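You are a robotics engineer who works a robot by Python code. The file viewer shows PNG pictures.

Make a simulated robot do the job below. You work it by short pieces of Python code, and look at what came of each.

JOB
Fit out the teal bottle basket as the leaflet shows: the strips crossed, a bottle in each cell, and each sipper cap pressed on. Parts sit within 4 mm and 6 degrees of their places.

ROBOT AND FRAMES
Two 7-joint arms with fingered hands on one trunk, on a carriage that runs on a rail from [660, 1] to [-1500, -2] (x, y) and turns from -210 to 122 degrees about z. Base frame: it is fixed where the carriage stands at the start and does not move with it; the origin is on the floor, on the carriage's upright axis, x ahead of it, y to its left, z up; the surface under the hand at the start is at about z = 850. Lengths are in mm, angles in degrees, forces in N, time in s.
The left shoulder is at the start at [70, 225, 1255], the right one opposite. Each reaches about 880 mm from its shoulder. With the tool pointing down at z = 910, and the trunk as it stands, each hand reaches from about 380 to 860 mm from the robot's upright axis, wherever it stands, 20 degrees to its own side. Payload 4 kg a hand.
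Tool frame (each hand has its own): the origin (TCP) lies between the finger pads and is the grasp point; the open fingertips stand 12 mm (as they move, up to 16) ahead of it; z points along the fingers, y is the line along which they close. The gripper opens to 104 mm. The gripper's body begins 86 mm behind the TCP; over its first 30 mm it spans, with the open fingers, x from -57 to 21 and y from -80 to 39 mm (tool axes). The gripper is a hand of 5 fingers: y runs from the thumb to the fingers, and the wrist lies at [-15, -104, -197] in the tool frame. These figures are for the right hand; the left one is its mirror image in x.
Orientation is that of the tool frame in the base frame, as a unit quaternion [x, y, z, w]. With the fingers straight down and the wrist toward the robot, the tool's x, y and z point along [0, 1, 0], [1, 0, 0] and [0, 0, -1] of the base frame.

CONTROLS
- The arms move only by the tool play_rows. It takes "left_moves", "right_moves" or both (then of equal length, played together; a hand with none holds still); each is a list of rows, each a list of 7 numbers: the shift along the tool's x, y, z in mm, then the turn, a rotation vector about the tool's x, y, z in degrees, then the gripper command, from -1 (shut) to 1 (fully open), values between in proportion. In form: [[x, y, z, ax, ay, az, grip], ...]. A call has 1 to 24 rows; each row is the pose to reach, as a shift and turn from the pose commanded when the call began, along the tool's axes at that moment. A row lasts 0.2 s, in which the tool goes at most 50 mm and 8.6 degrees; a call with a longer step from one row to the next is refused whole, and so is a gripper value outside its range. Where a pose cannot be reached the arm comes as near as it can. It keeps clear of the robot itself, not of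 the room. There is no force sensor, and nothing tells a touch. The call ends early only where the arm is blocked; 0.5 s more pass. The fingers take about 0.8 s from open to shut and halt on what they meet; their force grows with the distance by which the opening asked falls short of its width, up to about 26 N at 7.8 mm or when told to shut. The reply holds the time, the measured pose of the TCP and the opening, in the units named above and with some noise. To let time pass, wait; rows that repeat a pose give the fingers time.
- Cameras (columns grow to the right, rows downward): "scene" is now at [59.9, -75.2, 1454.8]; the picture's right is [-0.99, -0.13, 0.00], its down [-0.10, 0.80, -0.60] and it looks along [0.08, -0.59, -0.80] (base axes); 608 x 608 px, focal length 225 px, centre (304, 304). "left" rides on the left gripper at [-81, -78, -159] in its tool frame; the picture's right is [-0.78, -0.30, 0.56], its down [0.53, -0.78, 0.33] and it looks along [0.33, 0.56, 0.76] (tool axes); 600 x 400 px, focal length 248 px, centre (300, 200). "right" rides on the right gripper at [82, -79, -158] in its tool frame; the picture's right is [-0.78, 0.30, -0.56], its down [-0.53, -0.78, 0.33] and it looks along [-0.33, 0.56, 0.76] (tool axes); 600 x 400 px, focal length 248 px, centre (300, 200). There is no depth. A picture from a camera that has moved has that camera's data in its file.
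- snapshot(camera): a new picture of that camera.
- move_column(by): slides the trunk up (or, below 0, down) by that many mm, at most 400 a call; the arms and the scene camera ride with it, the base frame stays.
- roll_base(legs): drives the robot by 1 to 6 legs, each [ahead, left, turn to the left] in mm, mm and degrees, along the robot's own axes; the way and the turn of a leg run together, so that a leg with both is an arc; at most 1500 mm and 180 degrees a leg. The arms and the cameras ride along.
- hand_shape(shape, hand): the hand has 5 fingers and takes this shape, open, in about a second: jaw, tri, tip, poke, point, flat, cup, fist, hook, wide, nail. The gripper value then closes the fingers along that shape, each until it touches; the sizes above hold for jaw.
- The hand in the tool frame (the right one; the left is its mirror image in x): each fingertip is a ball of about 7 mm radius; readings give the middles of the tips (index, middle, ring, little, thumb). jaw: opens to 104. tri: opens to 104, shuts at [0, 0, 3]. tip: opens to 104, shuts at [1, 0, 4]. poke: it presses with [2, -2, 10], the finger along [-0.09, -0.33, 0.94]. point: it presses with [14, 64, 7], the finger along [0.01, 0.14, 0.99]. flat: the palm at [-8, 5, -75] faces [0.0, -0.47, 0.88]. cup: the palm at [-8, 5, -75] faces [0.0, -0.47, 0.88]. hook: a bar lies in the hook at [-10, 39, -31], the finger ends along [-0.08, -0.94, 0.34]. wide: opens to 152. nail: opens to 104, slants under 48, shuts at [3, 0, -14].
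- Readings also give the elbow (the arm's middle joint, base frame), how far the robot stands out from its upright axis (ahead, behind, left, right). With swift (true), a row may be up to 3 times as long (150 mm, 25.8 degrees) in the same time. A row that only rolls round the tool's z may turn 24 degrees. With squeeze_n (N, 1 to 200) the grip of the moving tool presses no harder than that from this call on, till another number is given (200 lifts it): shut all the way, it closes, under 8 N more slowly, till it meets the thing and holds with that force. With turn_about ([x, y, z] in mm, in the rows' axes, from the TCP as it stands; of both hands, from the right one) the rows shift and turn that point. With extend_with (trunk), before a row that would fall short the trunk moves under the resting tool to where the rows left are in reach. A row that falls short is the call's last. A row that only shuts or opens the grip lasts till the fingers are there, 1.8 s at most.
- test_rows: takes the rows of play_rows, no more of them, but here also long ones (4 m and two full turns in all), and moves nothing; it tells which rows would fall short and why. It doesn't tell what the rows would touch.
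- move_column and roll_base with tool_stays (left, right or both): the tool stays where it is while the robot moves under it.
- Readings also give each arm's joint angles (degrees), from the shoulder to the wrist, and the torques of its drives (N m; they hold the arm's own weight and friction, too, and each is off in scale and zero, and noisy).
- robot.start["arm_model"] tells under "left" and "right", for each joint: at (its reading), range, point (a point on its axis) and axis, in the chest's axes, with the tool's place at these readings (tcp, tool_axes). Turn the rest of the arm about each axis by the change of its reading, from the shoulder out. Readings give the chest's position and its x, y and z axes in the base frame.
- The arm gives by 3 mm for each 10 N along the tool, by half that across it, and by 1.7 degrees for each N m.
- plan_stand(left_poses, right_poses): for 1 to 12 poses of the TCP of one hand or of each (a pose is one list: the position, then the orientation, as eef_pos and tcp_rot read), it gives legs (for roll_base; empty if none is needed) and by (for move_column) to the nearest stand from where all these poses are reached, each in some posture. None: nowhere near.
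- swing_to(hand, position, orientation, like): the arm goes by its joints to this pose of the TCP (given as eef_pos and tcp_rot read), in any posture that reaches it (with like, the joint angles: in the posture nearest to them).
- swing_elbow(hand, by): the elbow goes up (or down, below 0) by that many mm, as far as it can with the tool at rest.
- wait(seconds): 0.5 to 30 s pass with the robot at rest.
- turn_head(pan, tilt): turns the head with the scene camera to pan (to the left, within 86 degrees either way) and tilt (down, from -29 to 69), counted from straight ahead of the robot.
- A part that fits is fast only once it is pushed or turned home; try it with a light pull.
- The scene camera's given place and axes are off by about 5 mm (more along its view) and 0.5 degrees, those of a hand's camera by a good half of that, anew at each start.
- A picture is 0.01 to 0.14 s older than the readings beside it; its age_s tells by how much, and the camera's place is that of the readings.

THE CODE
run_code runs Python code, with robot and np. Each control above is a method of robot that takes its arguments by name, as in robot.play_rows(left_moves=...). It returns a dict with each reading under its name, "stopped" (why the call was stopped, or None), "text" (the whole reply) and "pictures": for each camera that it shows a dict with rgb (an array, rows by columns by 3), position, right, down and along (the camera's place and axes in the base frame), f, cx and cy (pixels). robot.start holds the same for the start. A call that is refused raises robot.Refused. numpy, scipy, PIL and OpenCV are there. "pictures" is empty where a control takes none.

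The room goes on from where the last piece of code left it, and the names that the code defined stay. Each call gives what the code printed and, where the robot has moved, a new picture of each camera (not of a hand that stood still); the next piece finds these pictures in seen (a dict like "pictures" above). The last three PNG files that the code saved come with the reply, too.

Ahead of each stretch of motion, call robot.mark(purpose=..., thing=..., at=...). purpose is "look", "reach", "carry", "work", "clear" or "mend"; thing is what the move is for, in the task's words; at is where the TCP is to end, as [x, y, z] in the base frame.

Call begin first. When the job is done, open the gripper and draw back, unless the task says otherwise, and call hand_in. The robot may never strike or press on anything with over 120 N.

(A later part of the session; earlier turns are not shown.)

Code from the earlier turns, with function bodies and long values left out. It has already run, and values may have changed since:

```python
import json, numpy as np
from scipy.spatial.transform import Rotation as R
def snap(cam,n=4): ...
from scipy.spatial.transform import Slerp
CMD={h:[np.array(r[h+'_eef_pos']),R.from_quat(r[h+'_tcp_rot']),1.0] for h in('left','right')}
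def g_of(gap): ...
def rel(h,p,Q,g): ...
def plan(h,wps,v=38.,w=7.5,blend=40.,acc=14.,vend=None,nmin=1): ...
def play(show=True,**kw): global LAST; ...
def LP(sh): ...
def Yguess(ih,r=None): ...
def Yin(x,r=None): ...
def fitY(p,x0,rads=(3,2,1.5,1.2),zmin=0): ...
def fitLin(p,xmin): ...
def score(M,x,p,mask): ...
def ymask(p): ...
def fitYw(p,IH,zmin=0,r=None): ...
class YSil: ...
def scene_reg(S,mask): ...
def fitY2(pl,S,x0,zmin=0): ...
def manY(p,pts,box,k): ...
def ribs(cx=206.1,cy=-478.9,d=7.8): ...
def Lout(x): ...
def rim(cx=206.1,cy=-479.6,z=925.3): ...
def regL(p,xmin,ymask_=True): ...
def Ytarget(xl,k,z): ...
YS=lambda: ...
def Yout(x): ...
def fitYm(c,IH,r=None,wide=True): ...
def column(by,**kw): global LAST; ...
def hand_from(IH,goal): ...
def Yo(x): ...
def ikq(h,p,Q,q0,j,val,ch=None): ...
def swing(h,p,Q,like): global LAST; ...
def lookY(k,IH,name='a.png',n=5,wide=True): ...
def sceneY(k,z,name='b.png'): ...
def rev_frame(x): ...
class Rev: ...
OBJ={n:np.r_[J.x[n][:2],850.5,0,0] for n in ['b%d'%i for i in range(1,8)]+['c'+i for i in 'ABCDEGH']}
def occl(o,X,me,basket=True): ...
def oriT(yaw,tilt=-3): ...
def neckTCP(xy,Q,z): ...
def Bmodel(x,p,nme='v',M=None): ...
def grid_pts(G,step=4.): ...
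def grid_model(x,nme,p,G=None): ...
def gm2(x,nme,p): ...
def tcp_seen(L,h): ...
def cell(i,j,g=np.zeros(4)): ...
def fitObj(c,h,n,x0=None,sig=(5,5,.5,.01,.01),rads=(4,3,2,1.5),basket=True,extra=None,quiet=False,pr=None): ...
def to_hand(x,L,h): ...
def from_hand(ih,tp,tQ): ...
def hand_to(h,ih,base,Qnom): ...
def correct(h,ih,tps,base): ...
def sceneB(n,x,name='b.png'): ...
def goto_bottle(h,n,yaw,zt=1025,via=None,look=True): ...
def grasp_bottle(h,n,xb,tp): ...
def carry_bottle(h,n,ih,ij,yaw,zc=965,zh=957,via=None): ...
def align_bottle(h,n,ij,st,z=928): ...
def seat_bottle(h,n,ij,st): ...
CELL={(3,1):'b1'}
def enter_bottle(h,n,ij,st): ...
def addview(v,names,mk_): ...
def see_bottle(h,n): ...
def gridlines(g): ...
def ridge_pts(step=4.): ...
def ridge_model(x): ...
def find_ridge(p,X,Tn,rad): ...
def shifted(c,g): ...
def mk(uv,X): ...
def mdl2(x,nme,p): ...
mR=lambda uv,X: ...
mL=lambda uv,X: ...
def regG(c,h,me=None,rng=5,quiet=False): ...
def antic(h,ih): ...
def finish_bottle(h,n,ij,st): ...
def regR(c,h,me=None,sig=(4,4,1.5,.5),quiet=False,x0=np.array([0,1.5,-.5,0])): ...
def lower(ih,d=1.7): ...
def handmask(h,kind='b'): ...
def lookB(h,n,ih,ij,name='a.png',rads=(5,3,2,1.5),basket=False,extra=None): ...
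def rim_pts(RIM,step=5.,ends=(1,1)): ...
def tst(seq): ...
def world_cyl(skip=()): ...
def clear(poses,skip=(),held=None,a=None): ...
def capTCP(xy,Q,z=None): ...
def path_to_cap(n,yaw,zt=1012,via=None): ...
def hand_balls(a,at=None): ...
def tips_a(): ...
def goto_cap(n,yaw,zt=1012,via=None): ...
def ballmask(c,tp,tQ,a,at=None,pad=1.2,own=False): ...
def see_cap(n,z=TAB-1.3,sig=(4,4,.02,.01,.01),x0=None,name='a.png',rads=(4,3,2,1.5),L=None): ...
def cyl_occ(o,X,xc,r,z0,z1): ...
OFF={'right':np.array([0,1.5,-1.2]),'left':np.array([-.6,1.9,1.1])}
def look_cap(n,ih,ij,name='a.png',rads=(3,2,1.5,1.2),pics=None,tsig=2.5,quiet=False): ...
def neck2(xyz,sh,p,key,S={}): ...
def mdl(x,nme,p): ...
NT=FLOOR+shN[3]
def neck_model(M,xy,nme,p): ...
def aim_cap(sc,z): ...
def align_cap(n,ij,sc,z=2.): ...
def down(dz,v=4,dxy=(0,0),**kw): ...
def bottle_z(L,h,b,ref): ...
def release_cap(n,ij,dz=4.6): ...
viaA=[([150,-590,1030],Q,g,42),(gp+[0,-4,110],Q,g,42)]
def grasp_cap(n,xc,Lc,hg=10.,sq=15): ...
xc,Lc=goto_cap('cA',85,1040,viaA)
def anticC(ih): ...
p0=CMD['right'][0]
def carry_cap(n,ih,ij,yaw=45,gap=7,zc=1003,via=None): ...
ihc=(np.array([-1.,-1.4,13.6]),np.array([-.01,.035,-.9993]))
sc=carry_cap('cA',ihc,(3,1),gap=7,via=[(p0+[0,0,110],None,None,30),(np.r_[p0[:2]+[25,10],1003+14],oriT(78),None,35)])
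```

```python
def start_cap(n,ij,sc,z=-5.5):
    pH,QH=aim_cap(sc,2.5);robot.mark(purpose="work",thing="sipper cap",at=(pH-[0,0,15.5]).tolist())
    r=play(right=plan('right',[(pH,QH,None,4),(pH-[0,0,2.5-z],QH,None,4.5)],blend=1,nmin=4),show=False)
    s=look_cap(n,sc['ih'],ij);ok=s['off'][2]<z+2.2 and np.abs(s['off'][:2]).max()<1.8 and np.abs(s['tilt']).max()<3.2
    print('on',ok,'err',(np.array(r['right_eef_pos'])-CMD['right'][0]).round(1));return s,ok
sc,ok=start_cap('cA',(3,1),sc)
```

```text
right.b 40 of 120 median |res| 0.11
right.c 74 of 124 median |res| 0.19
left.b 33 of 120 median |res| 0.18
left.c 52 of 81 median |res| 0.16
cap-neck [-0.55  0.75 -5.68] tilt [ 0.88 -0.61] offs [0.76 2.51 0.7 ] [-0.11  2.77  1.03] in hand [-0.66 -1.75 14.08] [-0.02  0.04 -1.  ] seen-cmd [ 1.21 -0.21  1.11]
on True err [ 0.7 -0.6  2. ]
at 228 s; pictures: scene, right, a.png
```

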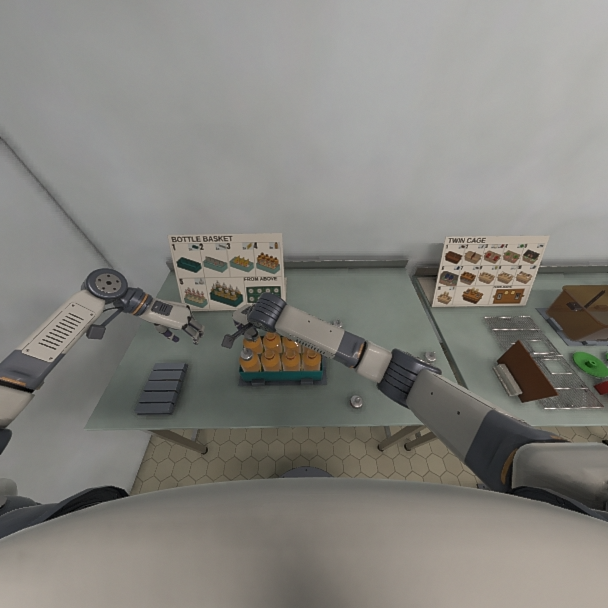

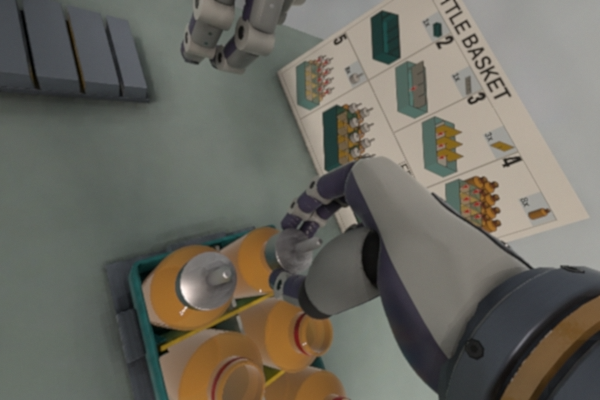

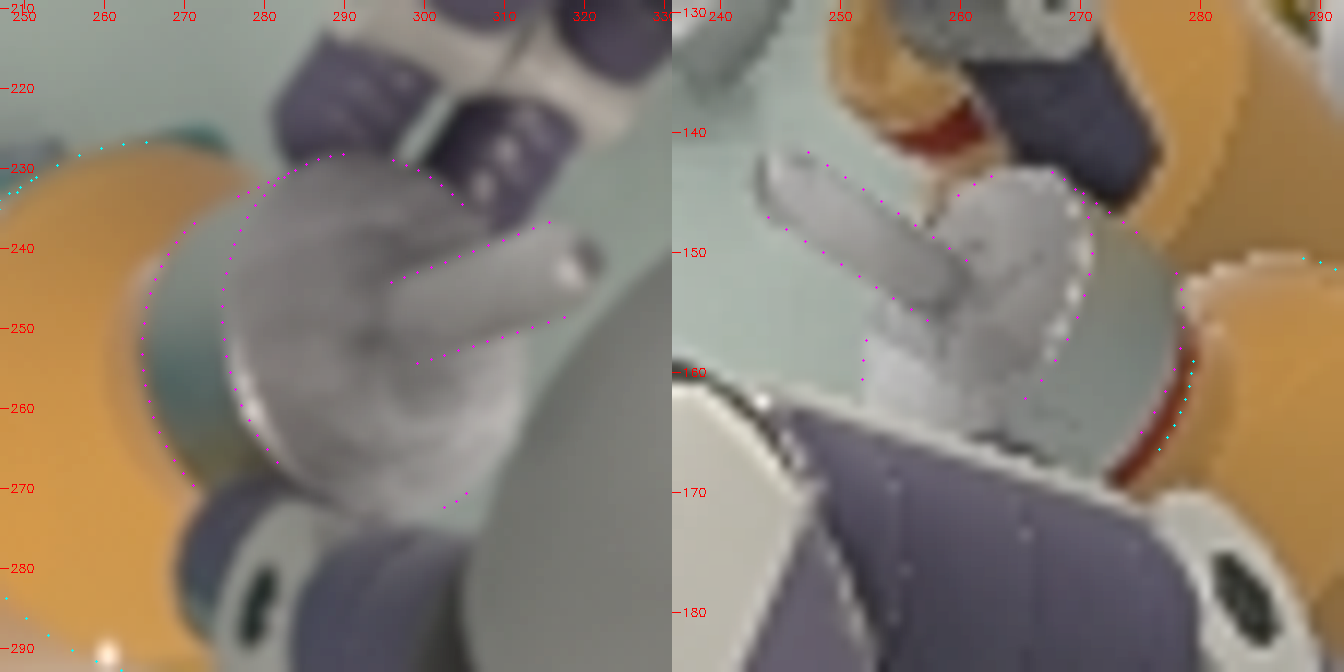

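```python
def press_cap(n,ij,sc,pre=7.8):
    e0=.9;d=sc['off'][2]+12.9+pre
    r=down(d,v=5,dxy=-.5*sc['off'][:2]);s1=look_cap(n,sc['ih'],ij,quiet=True)
    # where the hand rests unloaded: slip in the grip counts
    give=.5*(s1['tp'][2]+r['right_eef_pos'][2])-CMD['right'][0][2]-np.clip(sc['tp'][2]-CMD['right'][0][2]-d,0,1.8);print('give',give)
    if s1['off'][2]>-11.3 or np.abs(s1['tilt']).max()>3: print('NOT HOME');return s1,False
    robot.mark(purpose="work",thing="sipper cap",at=(CMD['right'][0]+[0,0,give+5]).tolist())
    down(-(give+5),v=6)
    sv={k:v.copy() for k,v in OFF.items()}
    for k in OFF: OFF[k]=OFF[k]+[0,0,2.5]
    try: s2=look_cap(n,s1['ih'],ij,name='b.png',quiet=True)
    finally: OFF.update(sv)
    ok=s2['off'][2]<-11.3;print('holds',ok,'rise of hand',s2['tp'][2]-s1['tp'][2]);s2['s1']=s1;return s2,ok
s2,ok=press_cap('cA',(3,1),sc)
```

```text
t  None err [ 0.8 -0.   9.2] gap 27.7 tips [[7.8, 17.9, 2.7], [-9.3, 19.1, 2.8], [-1.3, -24.5, 2.7]] tq [7.36, -2.51, 2.85, 3.05, 0.14, -0.24, -0.07]
cap-neck [ -0.14  -0.1  -12.77] tilt [-0.6   0.11] offs [1.41 3.02 2.09] [0.49 2.48 3.22] in hand [-1.06 -1.99 12.63] [ 0.01  0.04 -1.  ] seen-cmd [ 2.4  -0.05  9.01]
give 7.974805354570616
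t  None err [-1.  -0.7 -0.9] gap 27.1 tips [[7.8, 17.9, 2.7], [-9.1, 18.9, 3.7], [-1.3, -24.5, 2.7]] tq [11.44, -6.69, 7.52, 5.52, -0.2, 0.85, 0.13]
cap-neck [ -0.33   0.02 -12.77] tilt [-0.35 -0.18] offs [0.28 3.97 6.72] [0.08 3.2  7.77] in hand [-0.72 -2.21 13.15] [ 0.    0.03 -1.  ] seen-cmd [1.03 0.57 1.18]
holds True rise of hand 5.148254047703176
at 231 s; pictures: scene, a.png, b.png
```

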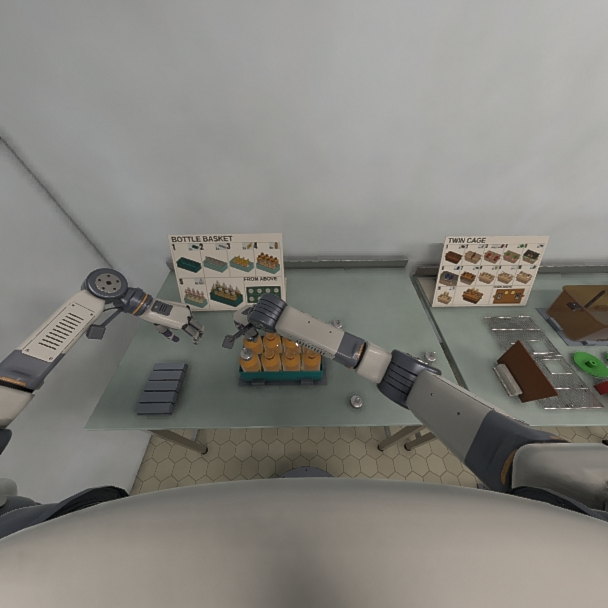

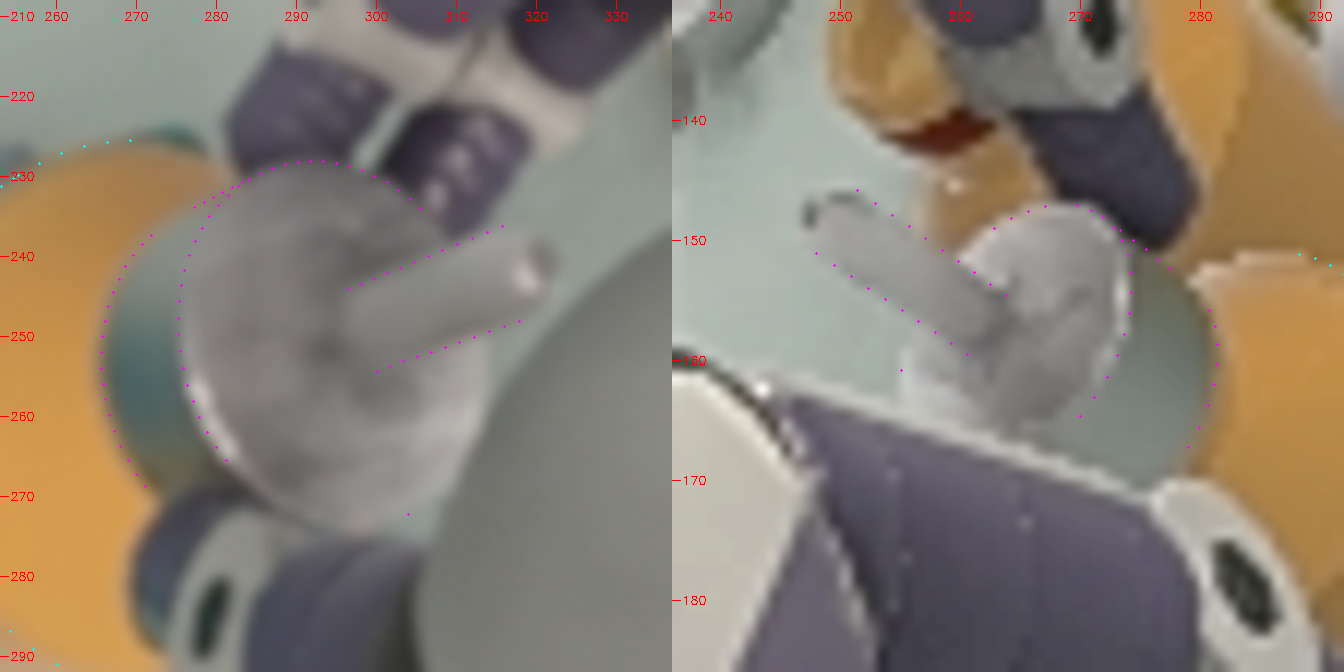

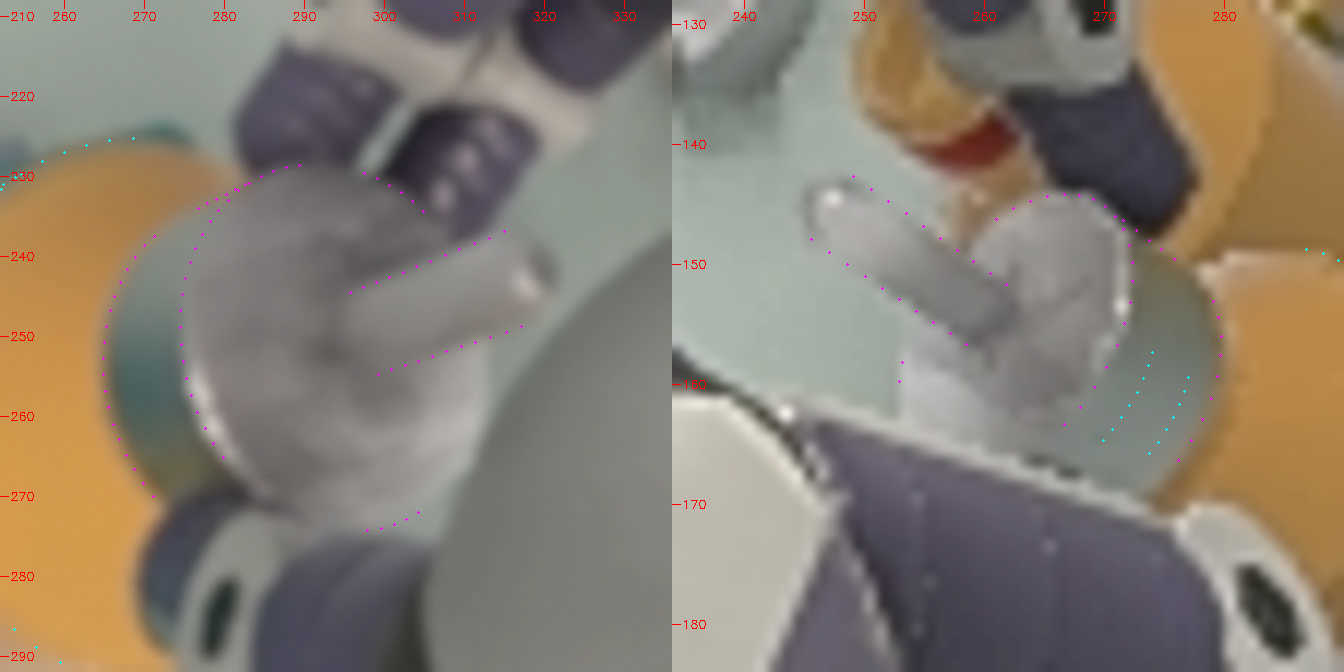

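```python
release_cap('cA',(3,1),4.7)
def goto_cap(n,yaw,zt=1040,via=None):
    ps,gp=path_to_cap(n,yaw,zt,via);cl=clear(ps+[(gp,ps[-1][1],ps[-1][2])]);print(cl);assert min(cl.values())>3.5
    t=robot.test_rows(right_moves=[rel('right',*x) for x in ps[:23]+[(gp,ps[-1][1],0)]])['text'];assert 'every row is in reach' in t,t
    robot.mark(purpose="reach",thing="sipper cap",at=gp.tolist())
    play(right=ps);return see_cap(n)
Q=oriT(45);gp=capTCP(OBJ['cB'][:2],Q);g=g_of(52)
xc,Lc=goto_cap('cB',45,1040,[([70,-605,1020],Q,g,42),(gp+[0,0,75],Q,g,42)])
```

```text
released, err [ 0.  -0.1  0.9] 50.5
{'cA': 6.8, 'cB': 8.8, 'b1': 9.1, 'cC': 17.5}
15 rows
t 236.1 stopped: None
right [0.4, -629.2, 887.2] err [-0.8 -1.1  0.7] rot err [0.2 0.1 0.2] gap 51.8 
  q [39.9, 24.7, -52.9, 64.6, 62.1, -42.3, -25.5] tq [12.19, 2.45, 7.78, 4.77, 0.13, 0.99, 0.13] 
  tips [[8.9, 33.1, 4.0], [-9.6, 33.0, 3.5], [-0.3, -33.9, 3.7]] elbow [-224.8, -277.5, 1150.2] chest [130.8, -0.5, 1384.1]
["right joints allow a turn about the tool's z of: [140.0, -50.0]"]
o 82 of 91 median |res| 0.13
cap [   2.16 -628.32  849.17   -0.     -0.      0.04] [0.58 0.16]
at 236 s; pictures: scene, right, a.png
```

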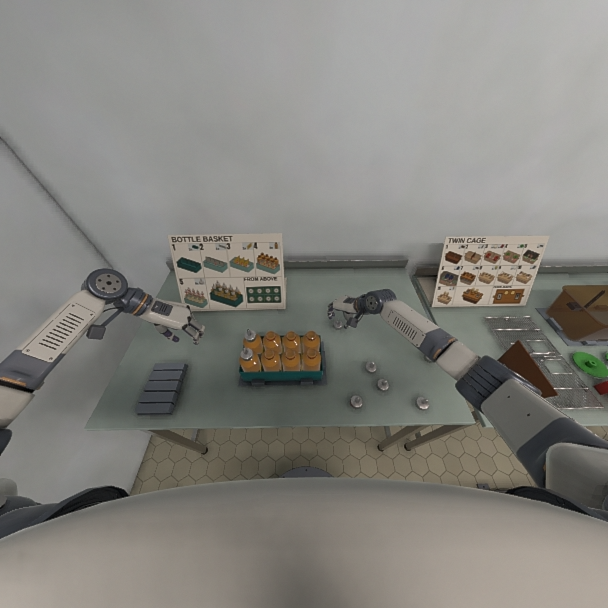

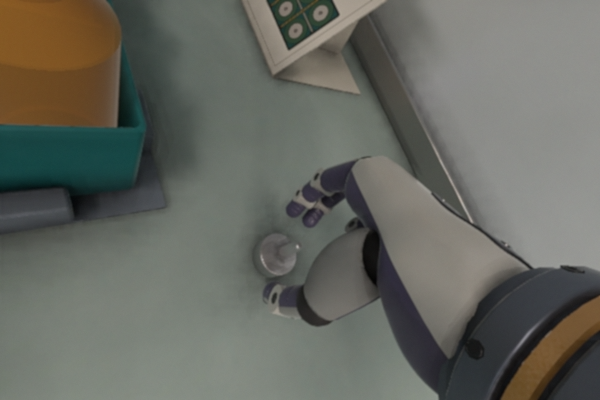

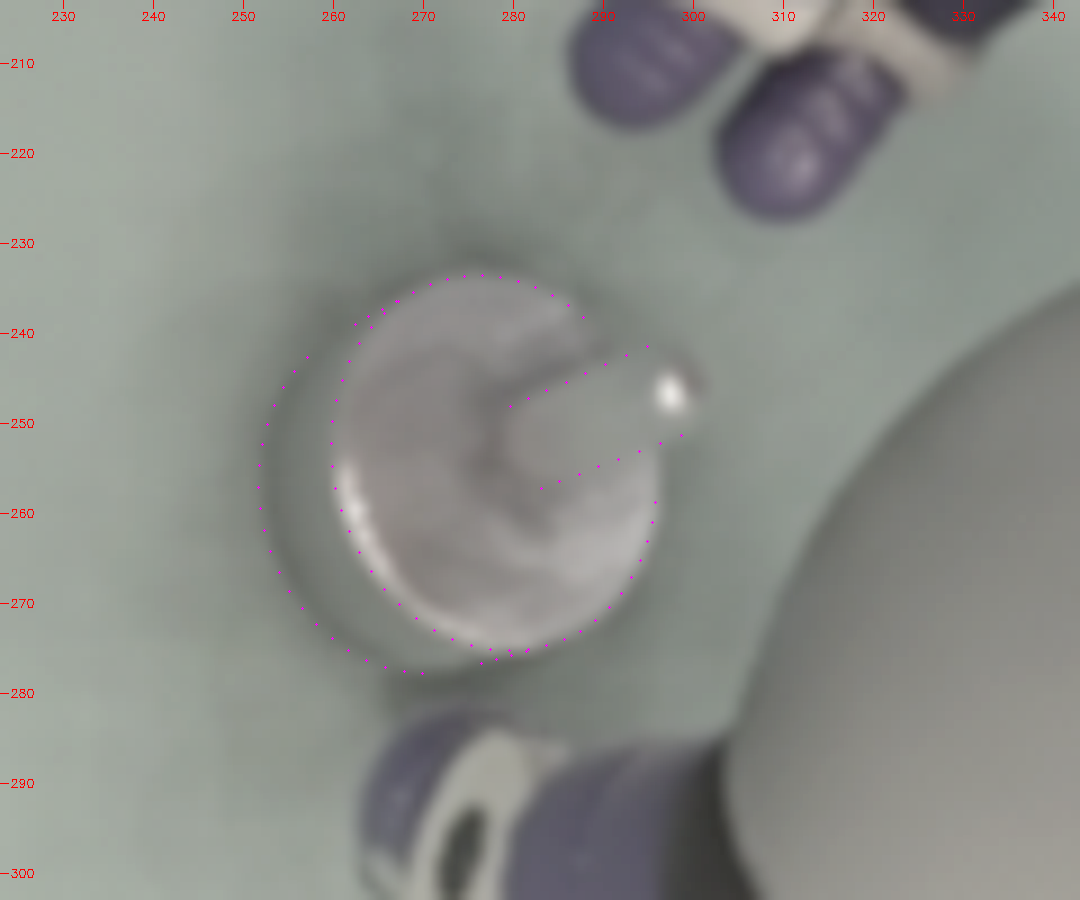

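```python
def nomC(ih): return np.array([-.9,.5*(ih[0][1]-1.6),.5*(ih[0][2]+14.2)]),np.array([-.018,.042,-.999])
ihc=grasp_cap('cB',xc,Lc)
p0=CMD['right'][0]
sc=carry_cap('cB',nomC(ihc),(2,1),via=[(p0+[0,0,60],None,None,30),([55,-598,1017],None,None,42)])
```

```text
cmd-seen [-0.35 -0.56 -0.69]
1 rows
t 239.2 stopped: None
right [2.1, -629.2, 862.4] err [-0.8  0.   0.3] rot err [0.1 0.3 0.2] gap 27.4 
  q [39.4, 22.4, -52.9, 59.5, 63.6, -39.8, -29.5] tq [11.42, 2.24, 6.83, 4.7, 0.27, 0.85, 0.09] 
  tips [[9.0, 16.2, 4.2], [-8.8, 19.4, 4.5], [0.6, -25.8, 2.7]] elbow [-211.8, -275.4, 1146.4] chest [130.8, -0.1, 1384.1]
["right joints allow a turn about the tool's z of: [130.0, -40.0]"]
o 63 of 104 median |res| 0.24
cap [  -0.77 -625.3   849.35    0.04   -0.54    0.04] [-2.34  3.18]
in hand (array([-0.86, -4.35, 13.08]), array([-0.01,  0.04, -1.  ]))
{'b2': 3.4, 'b3': 19.4, 'cA': 19.6, 'b1': 22.2}
13 rows
t 242.2 stopped: None
right [240.4, -510.6, 1000.9] err [-1.3 -0.4  0.1] rot err [ 0.1 -0.4  0.1] gap 26.2 
  q [40.4, 7.9, -62.4, 92.5, 25.9, -66.8, 20.6] tq [10.78, -3.8, 7.36, 5.56, -0.23, 1.1, 0.04] 
  tips [[9.0, 16.2, 4.2], [-7.9, 19.6, 3.2], [0.5, -25.4, 3.1]] elbow [-125.0, -294.1, 1130.1] chest [130.7, -0.5, 1383.9]
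["right joints allow a turn about the tool's z of: [60.0, -120.0]"]
right.b 71 of 120 median |res| 0.18
right.c 76 of 127 median |res| 0.17
left.b 73 of 120 median |res| 0.08
left.c 51 of 76 median |res| 0.18
cap-neck [-1.21 -0.4   7.05] tilt [-2.52  0.67] offs [ 0.86  2.26 -1.26] [-1.75  1.65  1.59] in hand [-2.62 -2.36 14.48] [ 0.03  0.02 -1.  ] seen-cmd [0.33 1.01 0.1 ]
at 242 s; pictures: scene, right, b.png, a.png
```

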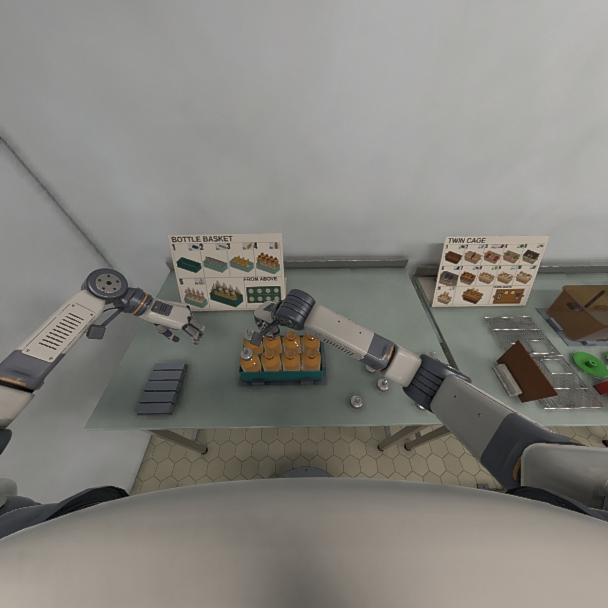

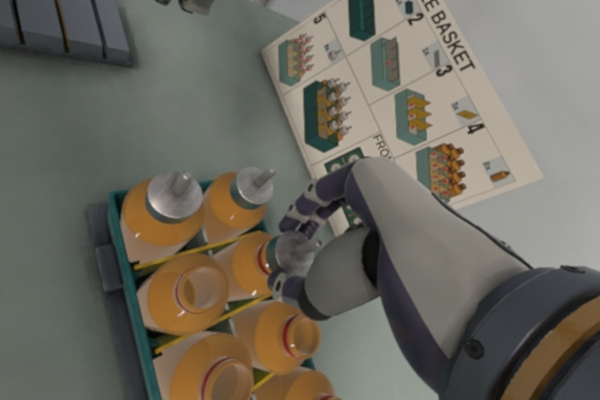

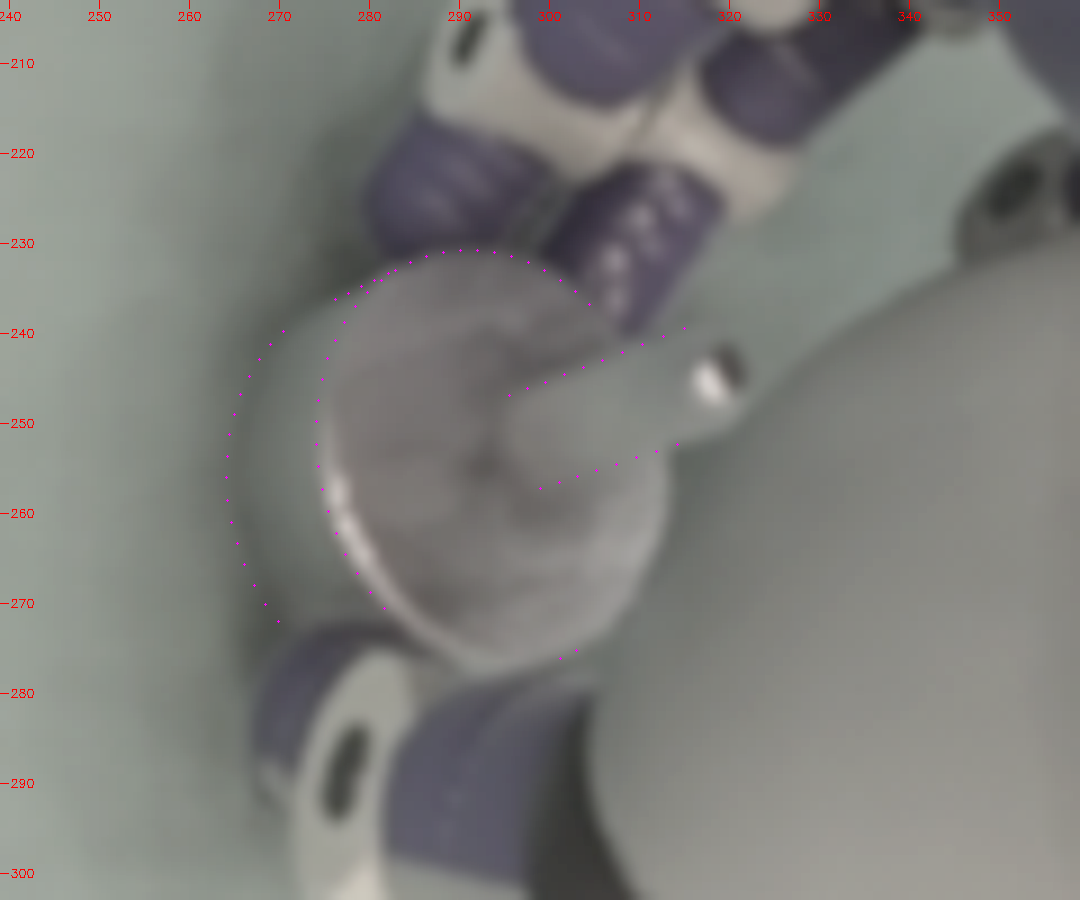

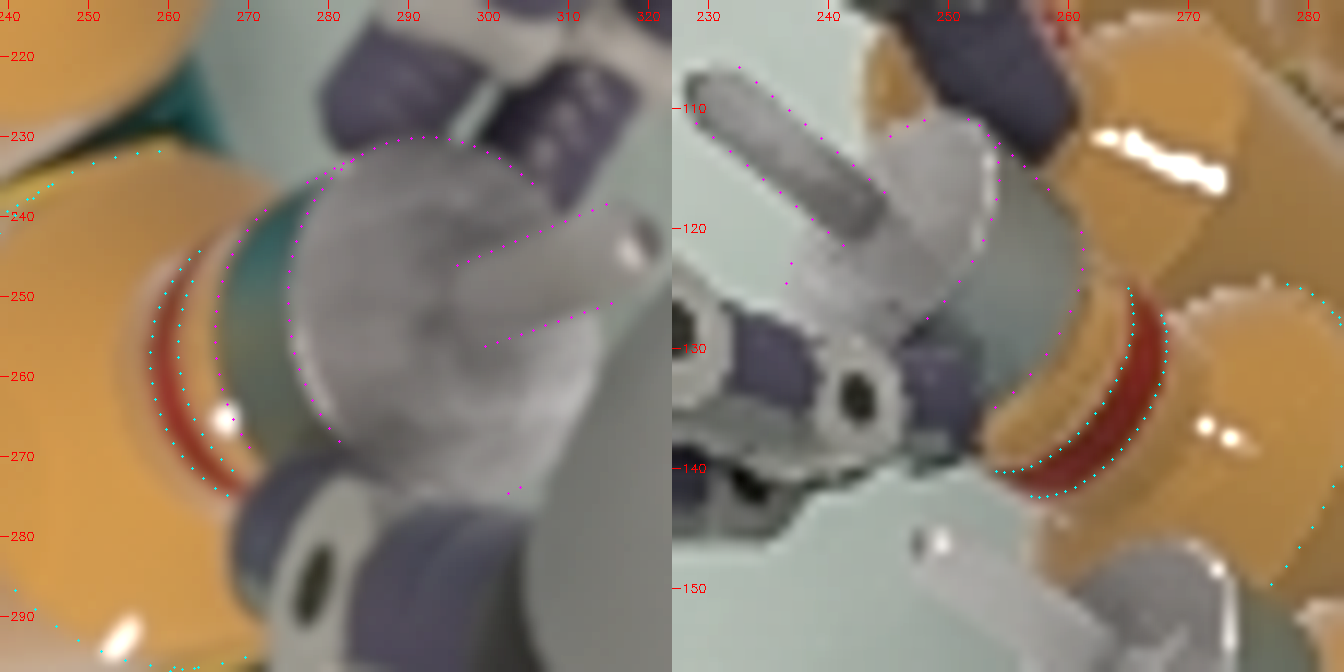

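```python
sc=look_cap('cB',(ihc[0]+[0,0,.8],ihc[1]),(2,1),tsig=.25,name='c.png')
def finish_cap(n,ij,sc):
    sc,ok=start_cap(n,ij,sc)
    if not ok: return sc,False
    return press_cap(n,ij,sc)
look_cap.__defaults__=('a.png',(3,2,1.5,1.2),None,.6,False)
s2,ok=finish_cap('cB',(2,1),sc)
```

```text
right.b 67 of 120 median |res| 0.17
right.c 77 of 127 median |res| 0.15
left.b 73 of 120 median |res| 0.19
left.c 51 of 76 median |res| 0.19
cap-neck [-1.14 -0.48  6.96] tilt [-2.42  0.4 ] offs [ 0.89  2.1  -1.59] [-1.92  1.66  1.5 ] in hand [-2.71 -2.15 14.91] [ 0.02  0.02 -1.  ] seen-cmd [0.33 1.01 0.1 ]
right.b 47 of 120 median |res| 0.44
right.c 67 of 116 median |res| 0.19
left.b 34 of 120 median |res| 0.16
left.c 40 of 71 median |res| 0.14
cap-neck [-0.4  -0.61 -9.15] tilt [0.45 2.98] offs [0.48 5.4  7.27] [-2.02  1.88  1.5 ] in hand [-0.45 -5.37  9.54] [ 0.05  0.06 -1.  ] seen-cmd [ 0.41 -0.11 -0.05]
on True err [-0.5 -0.8  1.5]
t  None err [ 0.5 -1.1  6.8] gap 24.6 tips [[8.0, 15.5, 5.2], [-9.3, 18.3, 4.2], [1.0, -25.8, 3.2]] tq [8.42, -2.29, 4.27, 3.12, -0.04, 0.1, 0.02]
cap-neck [ -0.04  -0.25 -13.29] tilt [-0.11  0.69] offs [1.86 2.08 2.33] [1.75 1.17 4.16] in hand [-1.8  -3.4  12.87] [ 0.03  0.03 -1.  ] seen-cmd [ 1.38 -0.96  5.74]
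give 6.2775866232672115
t  None err [-2.  -1.1  1. ] gap 24.4 tips [[8.0, 15.5, 5.2], [-9.3, 18.3, 4.2], [1.0, -25.8, 3.2]] tq [11.13, -4.38, 8.24, 5.32, -0.09, 0.92, 0.05]
cap-neck [ -0.21  -0.26 -13.11] tilt [0.42 1.45] offs [0.58 3.6  7.64] [2.71 2.86 8.63] in hand [-1.89 -3.54 13.37] [ 0.03  0.04 -1.  ] seen-cmd [0.12 0.42 0.45]
holds True rise of hand 5.984915385732279
at 245 s; pictures: scene, right, c.png, a.png, b.png
```

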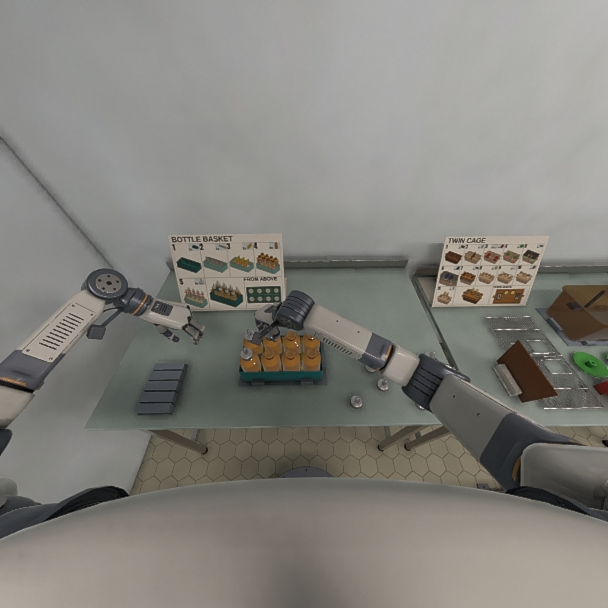

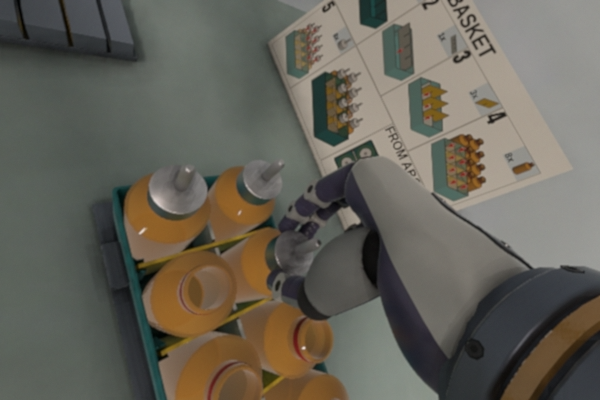

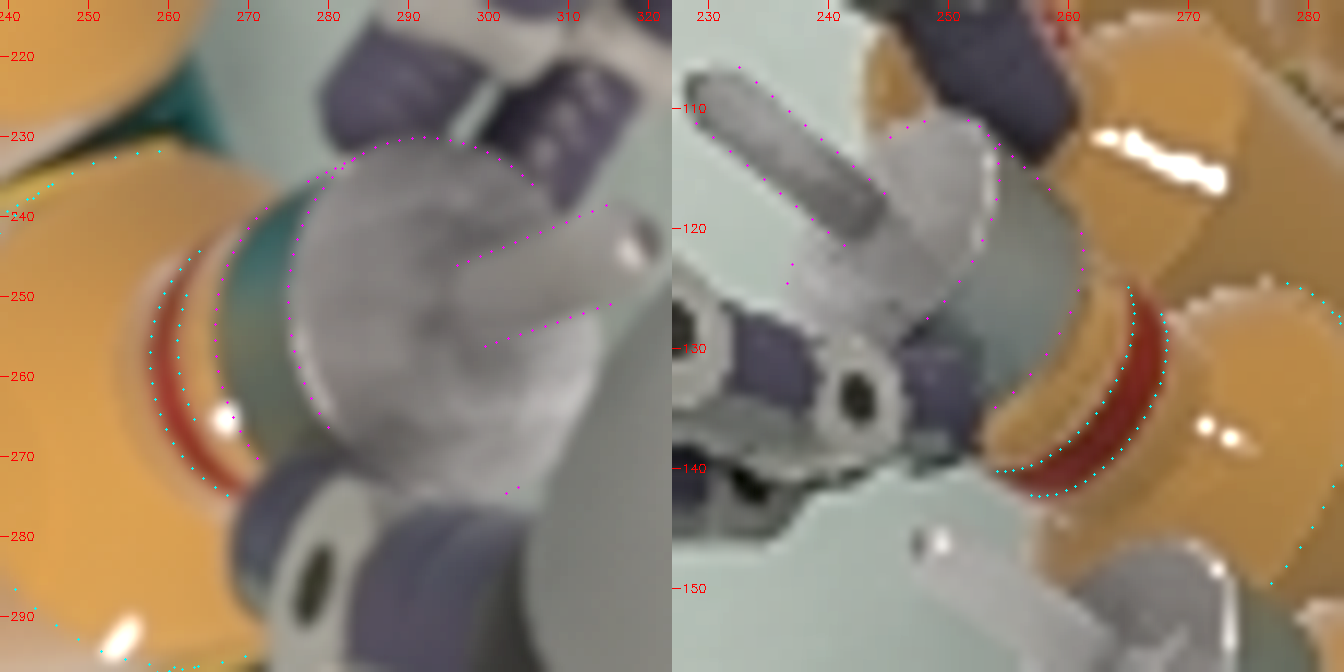

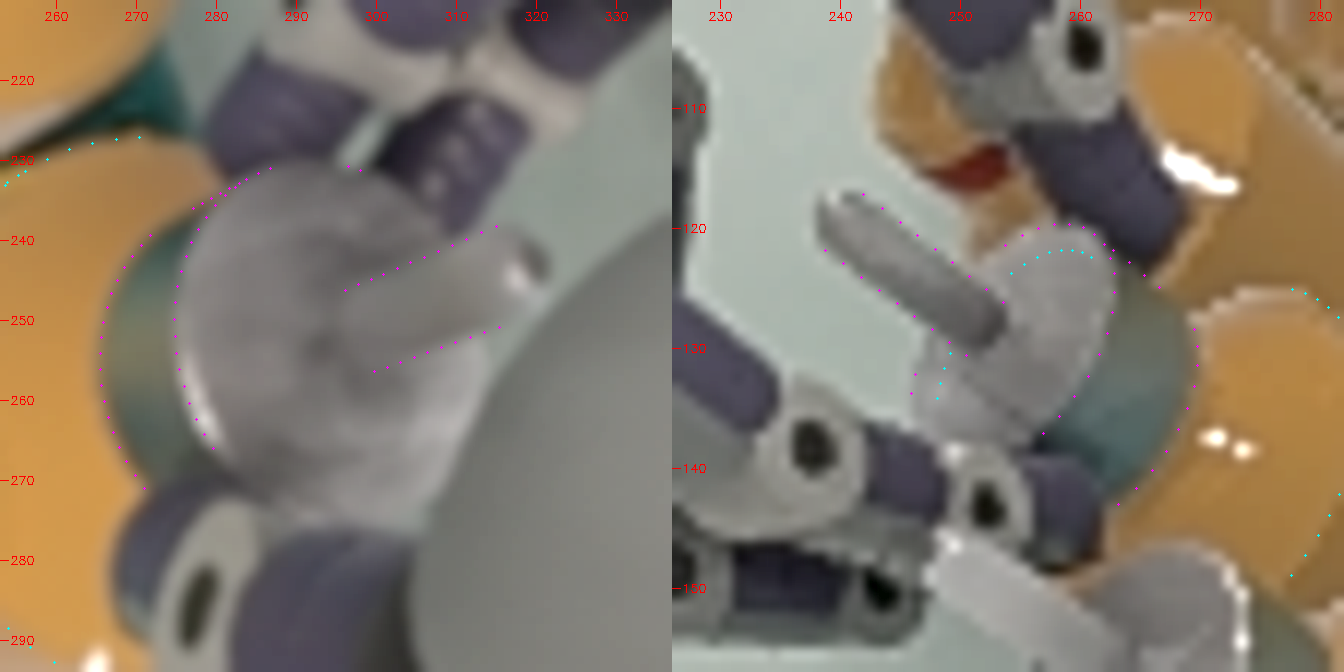

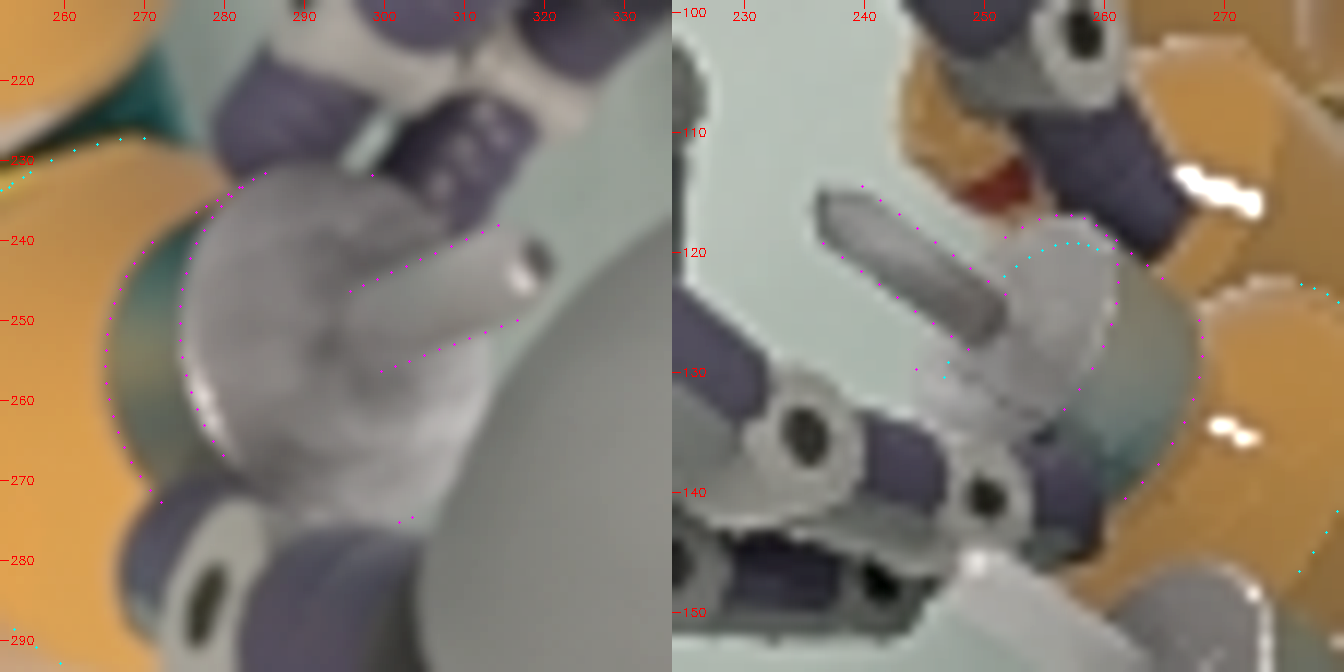

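```python
release_cap('cB',(2,1),5.3)
_press=press_cap
def press_cap(n,ij,sc,pre=7.5):
    sc=dict(sc);sc['off']=np.r_[sc['off'][:2],max(sc['off'][2],-6.2)];return _press(n,ij,sc,pre)
Q=oriT(45);gp=capTCP(OBJ['cF'][:2],Q);g=g_of(52)
xc,Lc=goto_cap('cF',45,1040,[([45,-385,1020],Q,g,42),(gp+[0,0,75],Q,g,42)])
```

```text
released, err [-0.2 -0.9  0.5] 50.7
{'cB': 6.3, 'b2': 8.6, 'cF': 8.8, 'cA': 9.4}
15 rows
t 250.8 stopped: None
right [-23.7, -341.1, 886.6] err [-0.  -0.3  0.1] rot err [-0.  -0.1 -0.2] gap 52.0 
  q [5.9, 55.1, -56.2, 119.3, 20.8, -36.1, 20.1] tq [5.26, 6.62, 5.7, 5.0, -0.08, 1.06, -0.02] 
  tips [[9.3, 33.1, 4.1], [-8.8, 32.7, 3.6], [0.1, -34.1, 2.5]] elbow [-363.9, -97.4, 1177.7] chest [131.5, 0.3, 1385.1]
["right joints allow a turn about the tool's z of: [130.0, -250.0]"]
o 74 of 93 median |res| 0.23
cap [ -22.   -341.09  849.17   -0.     -0.     -0.04] [1.34 0.07]
at 251 s; pictures: scene, right, a.png
```

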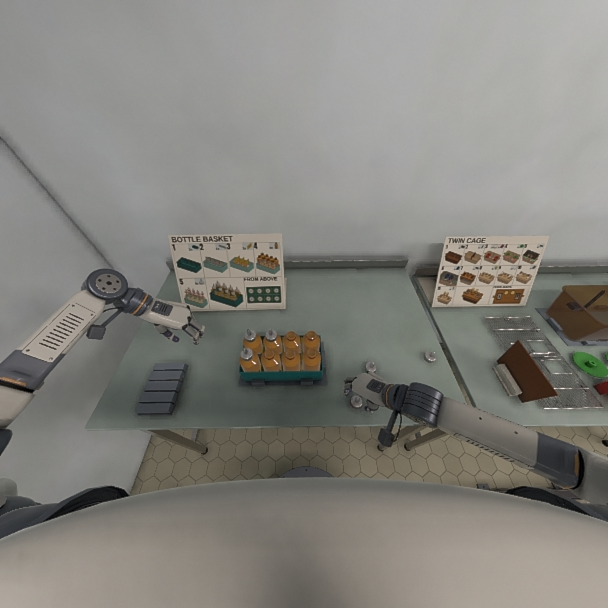

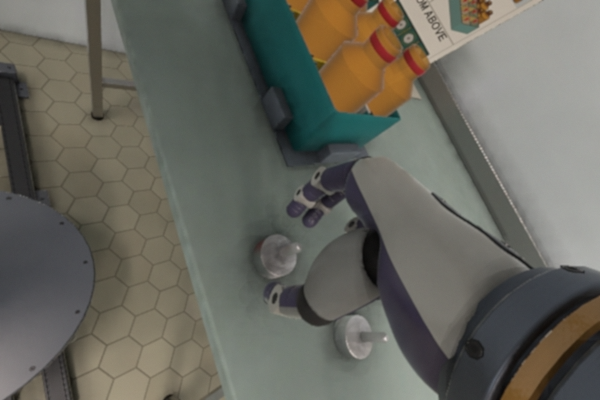

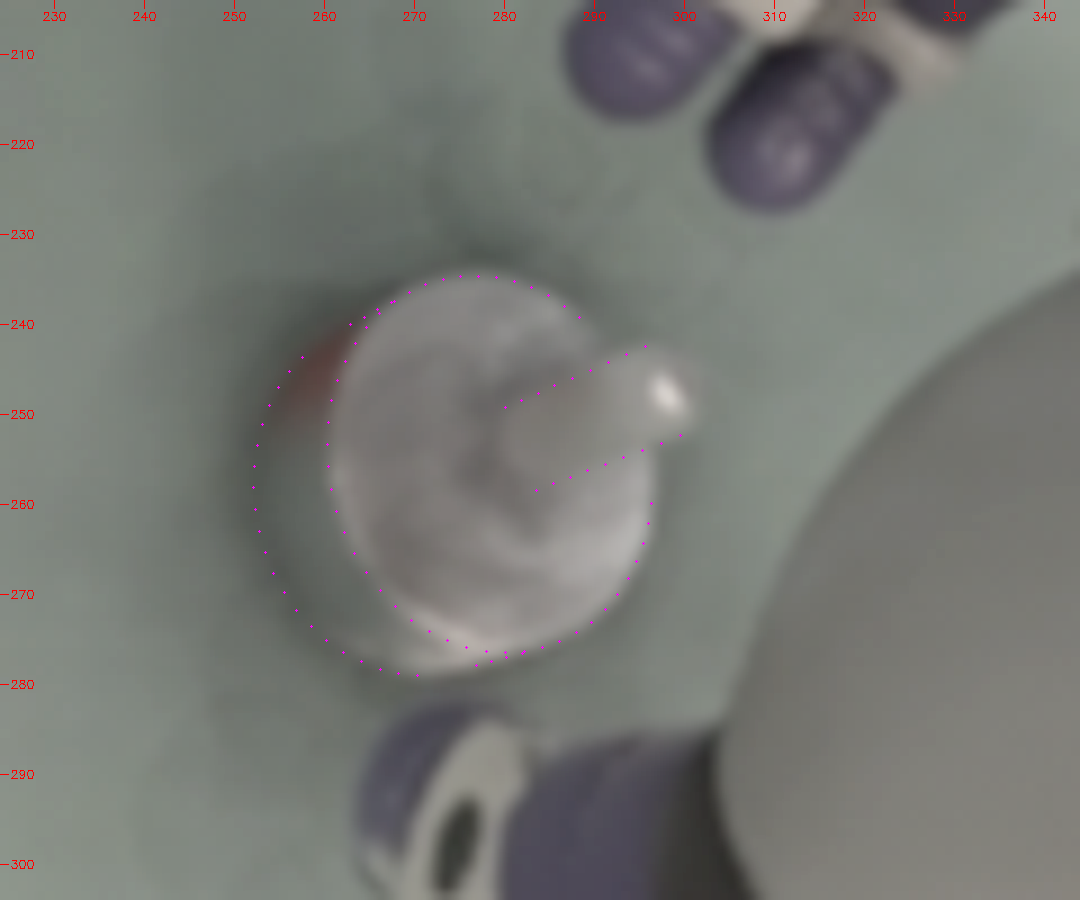

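```python
def nomC(ih): return np.array([-1.2,.7*ih[0][1]-.3,.5*(ih[0][2]+14.6)]),np.array([-.005,.04,-.9992])
ihc=grasp_cap('cF',xc,Lc)
sc=carry_cap('cF',nomC(ihc),(2,0))
```

```text
cmd-seen [-2.04  0.25  0.63]
1 rows
t 253.7 stopped: None
right [-23.4, -343.3, 864.2] err [-0.4 -2.1  0.7] rot err [ 0.2 -0.1 -0.2] gap 27.5 
  q [5.4, 53.1, -56.9, 115.1, 19.9, -33.5, 19.1] tq [4.83, 6.58, 5.66, 5.26, -0.11, 0.9, 0.12] 
  tips [[9.4, 21.2, 4.0], [-7.4, 21.9, 4.4], [0.1, -23.3, 3.8]] elbow [-355.6, -95.8, 1168.1] chest [131.4, 0.3, 1385.0]
["right joints allow a turn about the tool's z of: [120.0, -250.0]"]
o 77 of 103 median |res| 0.21
cap [ -21.7  -340.47  849.04   -0.76   -0.14   -0.02] [1.64 0.68]
in hand (array([ 0.16, -0.31, 14.2 ]), array([ 0.01,  0.04, -1.  ]))
{'b4': 3.5, 'b6': 19.8, 'cC': 20.9, 'b8': 23.5}
14 rows
t 256.9 stopped: None
right [239.0, -446.2, 1002.7] err [-0.8 -1.1  1.3] rot err [-0.1 -0.1 -0.1] gap 27.2 
  q [34.0, 9.8, -63.9, 104.2, 19.5, -72.7, 25.6] tq [9.29, -3.53, 7.26, 4.91, -0.24, 1.0, 0.06] 
  tips [[8.9, 19.7, 4.6], [-7.4, 21.9, 4.4], [0.1, -22.1, 2.8]] elbow [-138.1, -264.0, 1109.0] chest [131.2, 0.4, 1385.2]
["right joints allow a turn about the tool's z of: [50.0, -170.0]"]
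right.b 74 of 120 median |res| 0.16
right.c 92 of 126 median |res| 0.19
left.b 56 of 120 median |res| 0.18
left.c 47 of 78 median |res| 0.24
cap-neck [1.64 0.21 6.51] tilt [ 0.01 -0.31] offs [ 0.06  2.16 -0.49] [1.58 1.89 3.21] in hand [-0.37  0.77 15.94] [-0.01  0.04 -1.  ] seen-cmd [0.11 0.26 1.01]
at 257 s; pictures: scene, right, b.png, a.png
```

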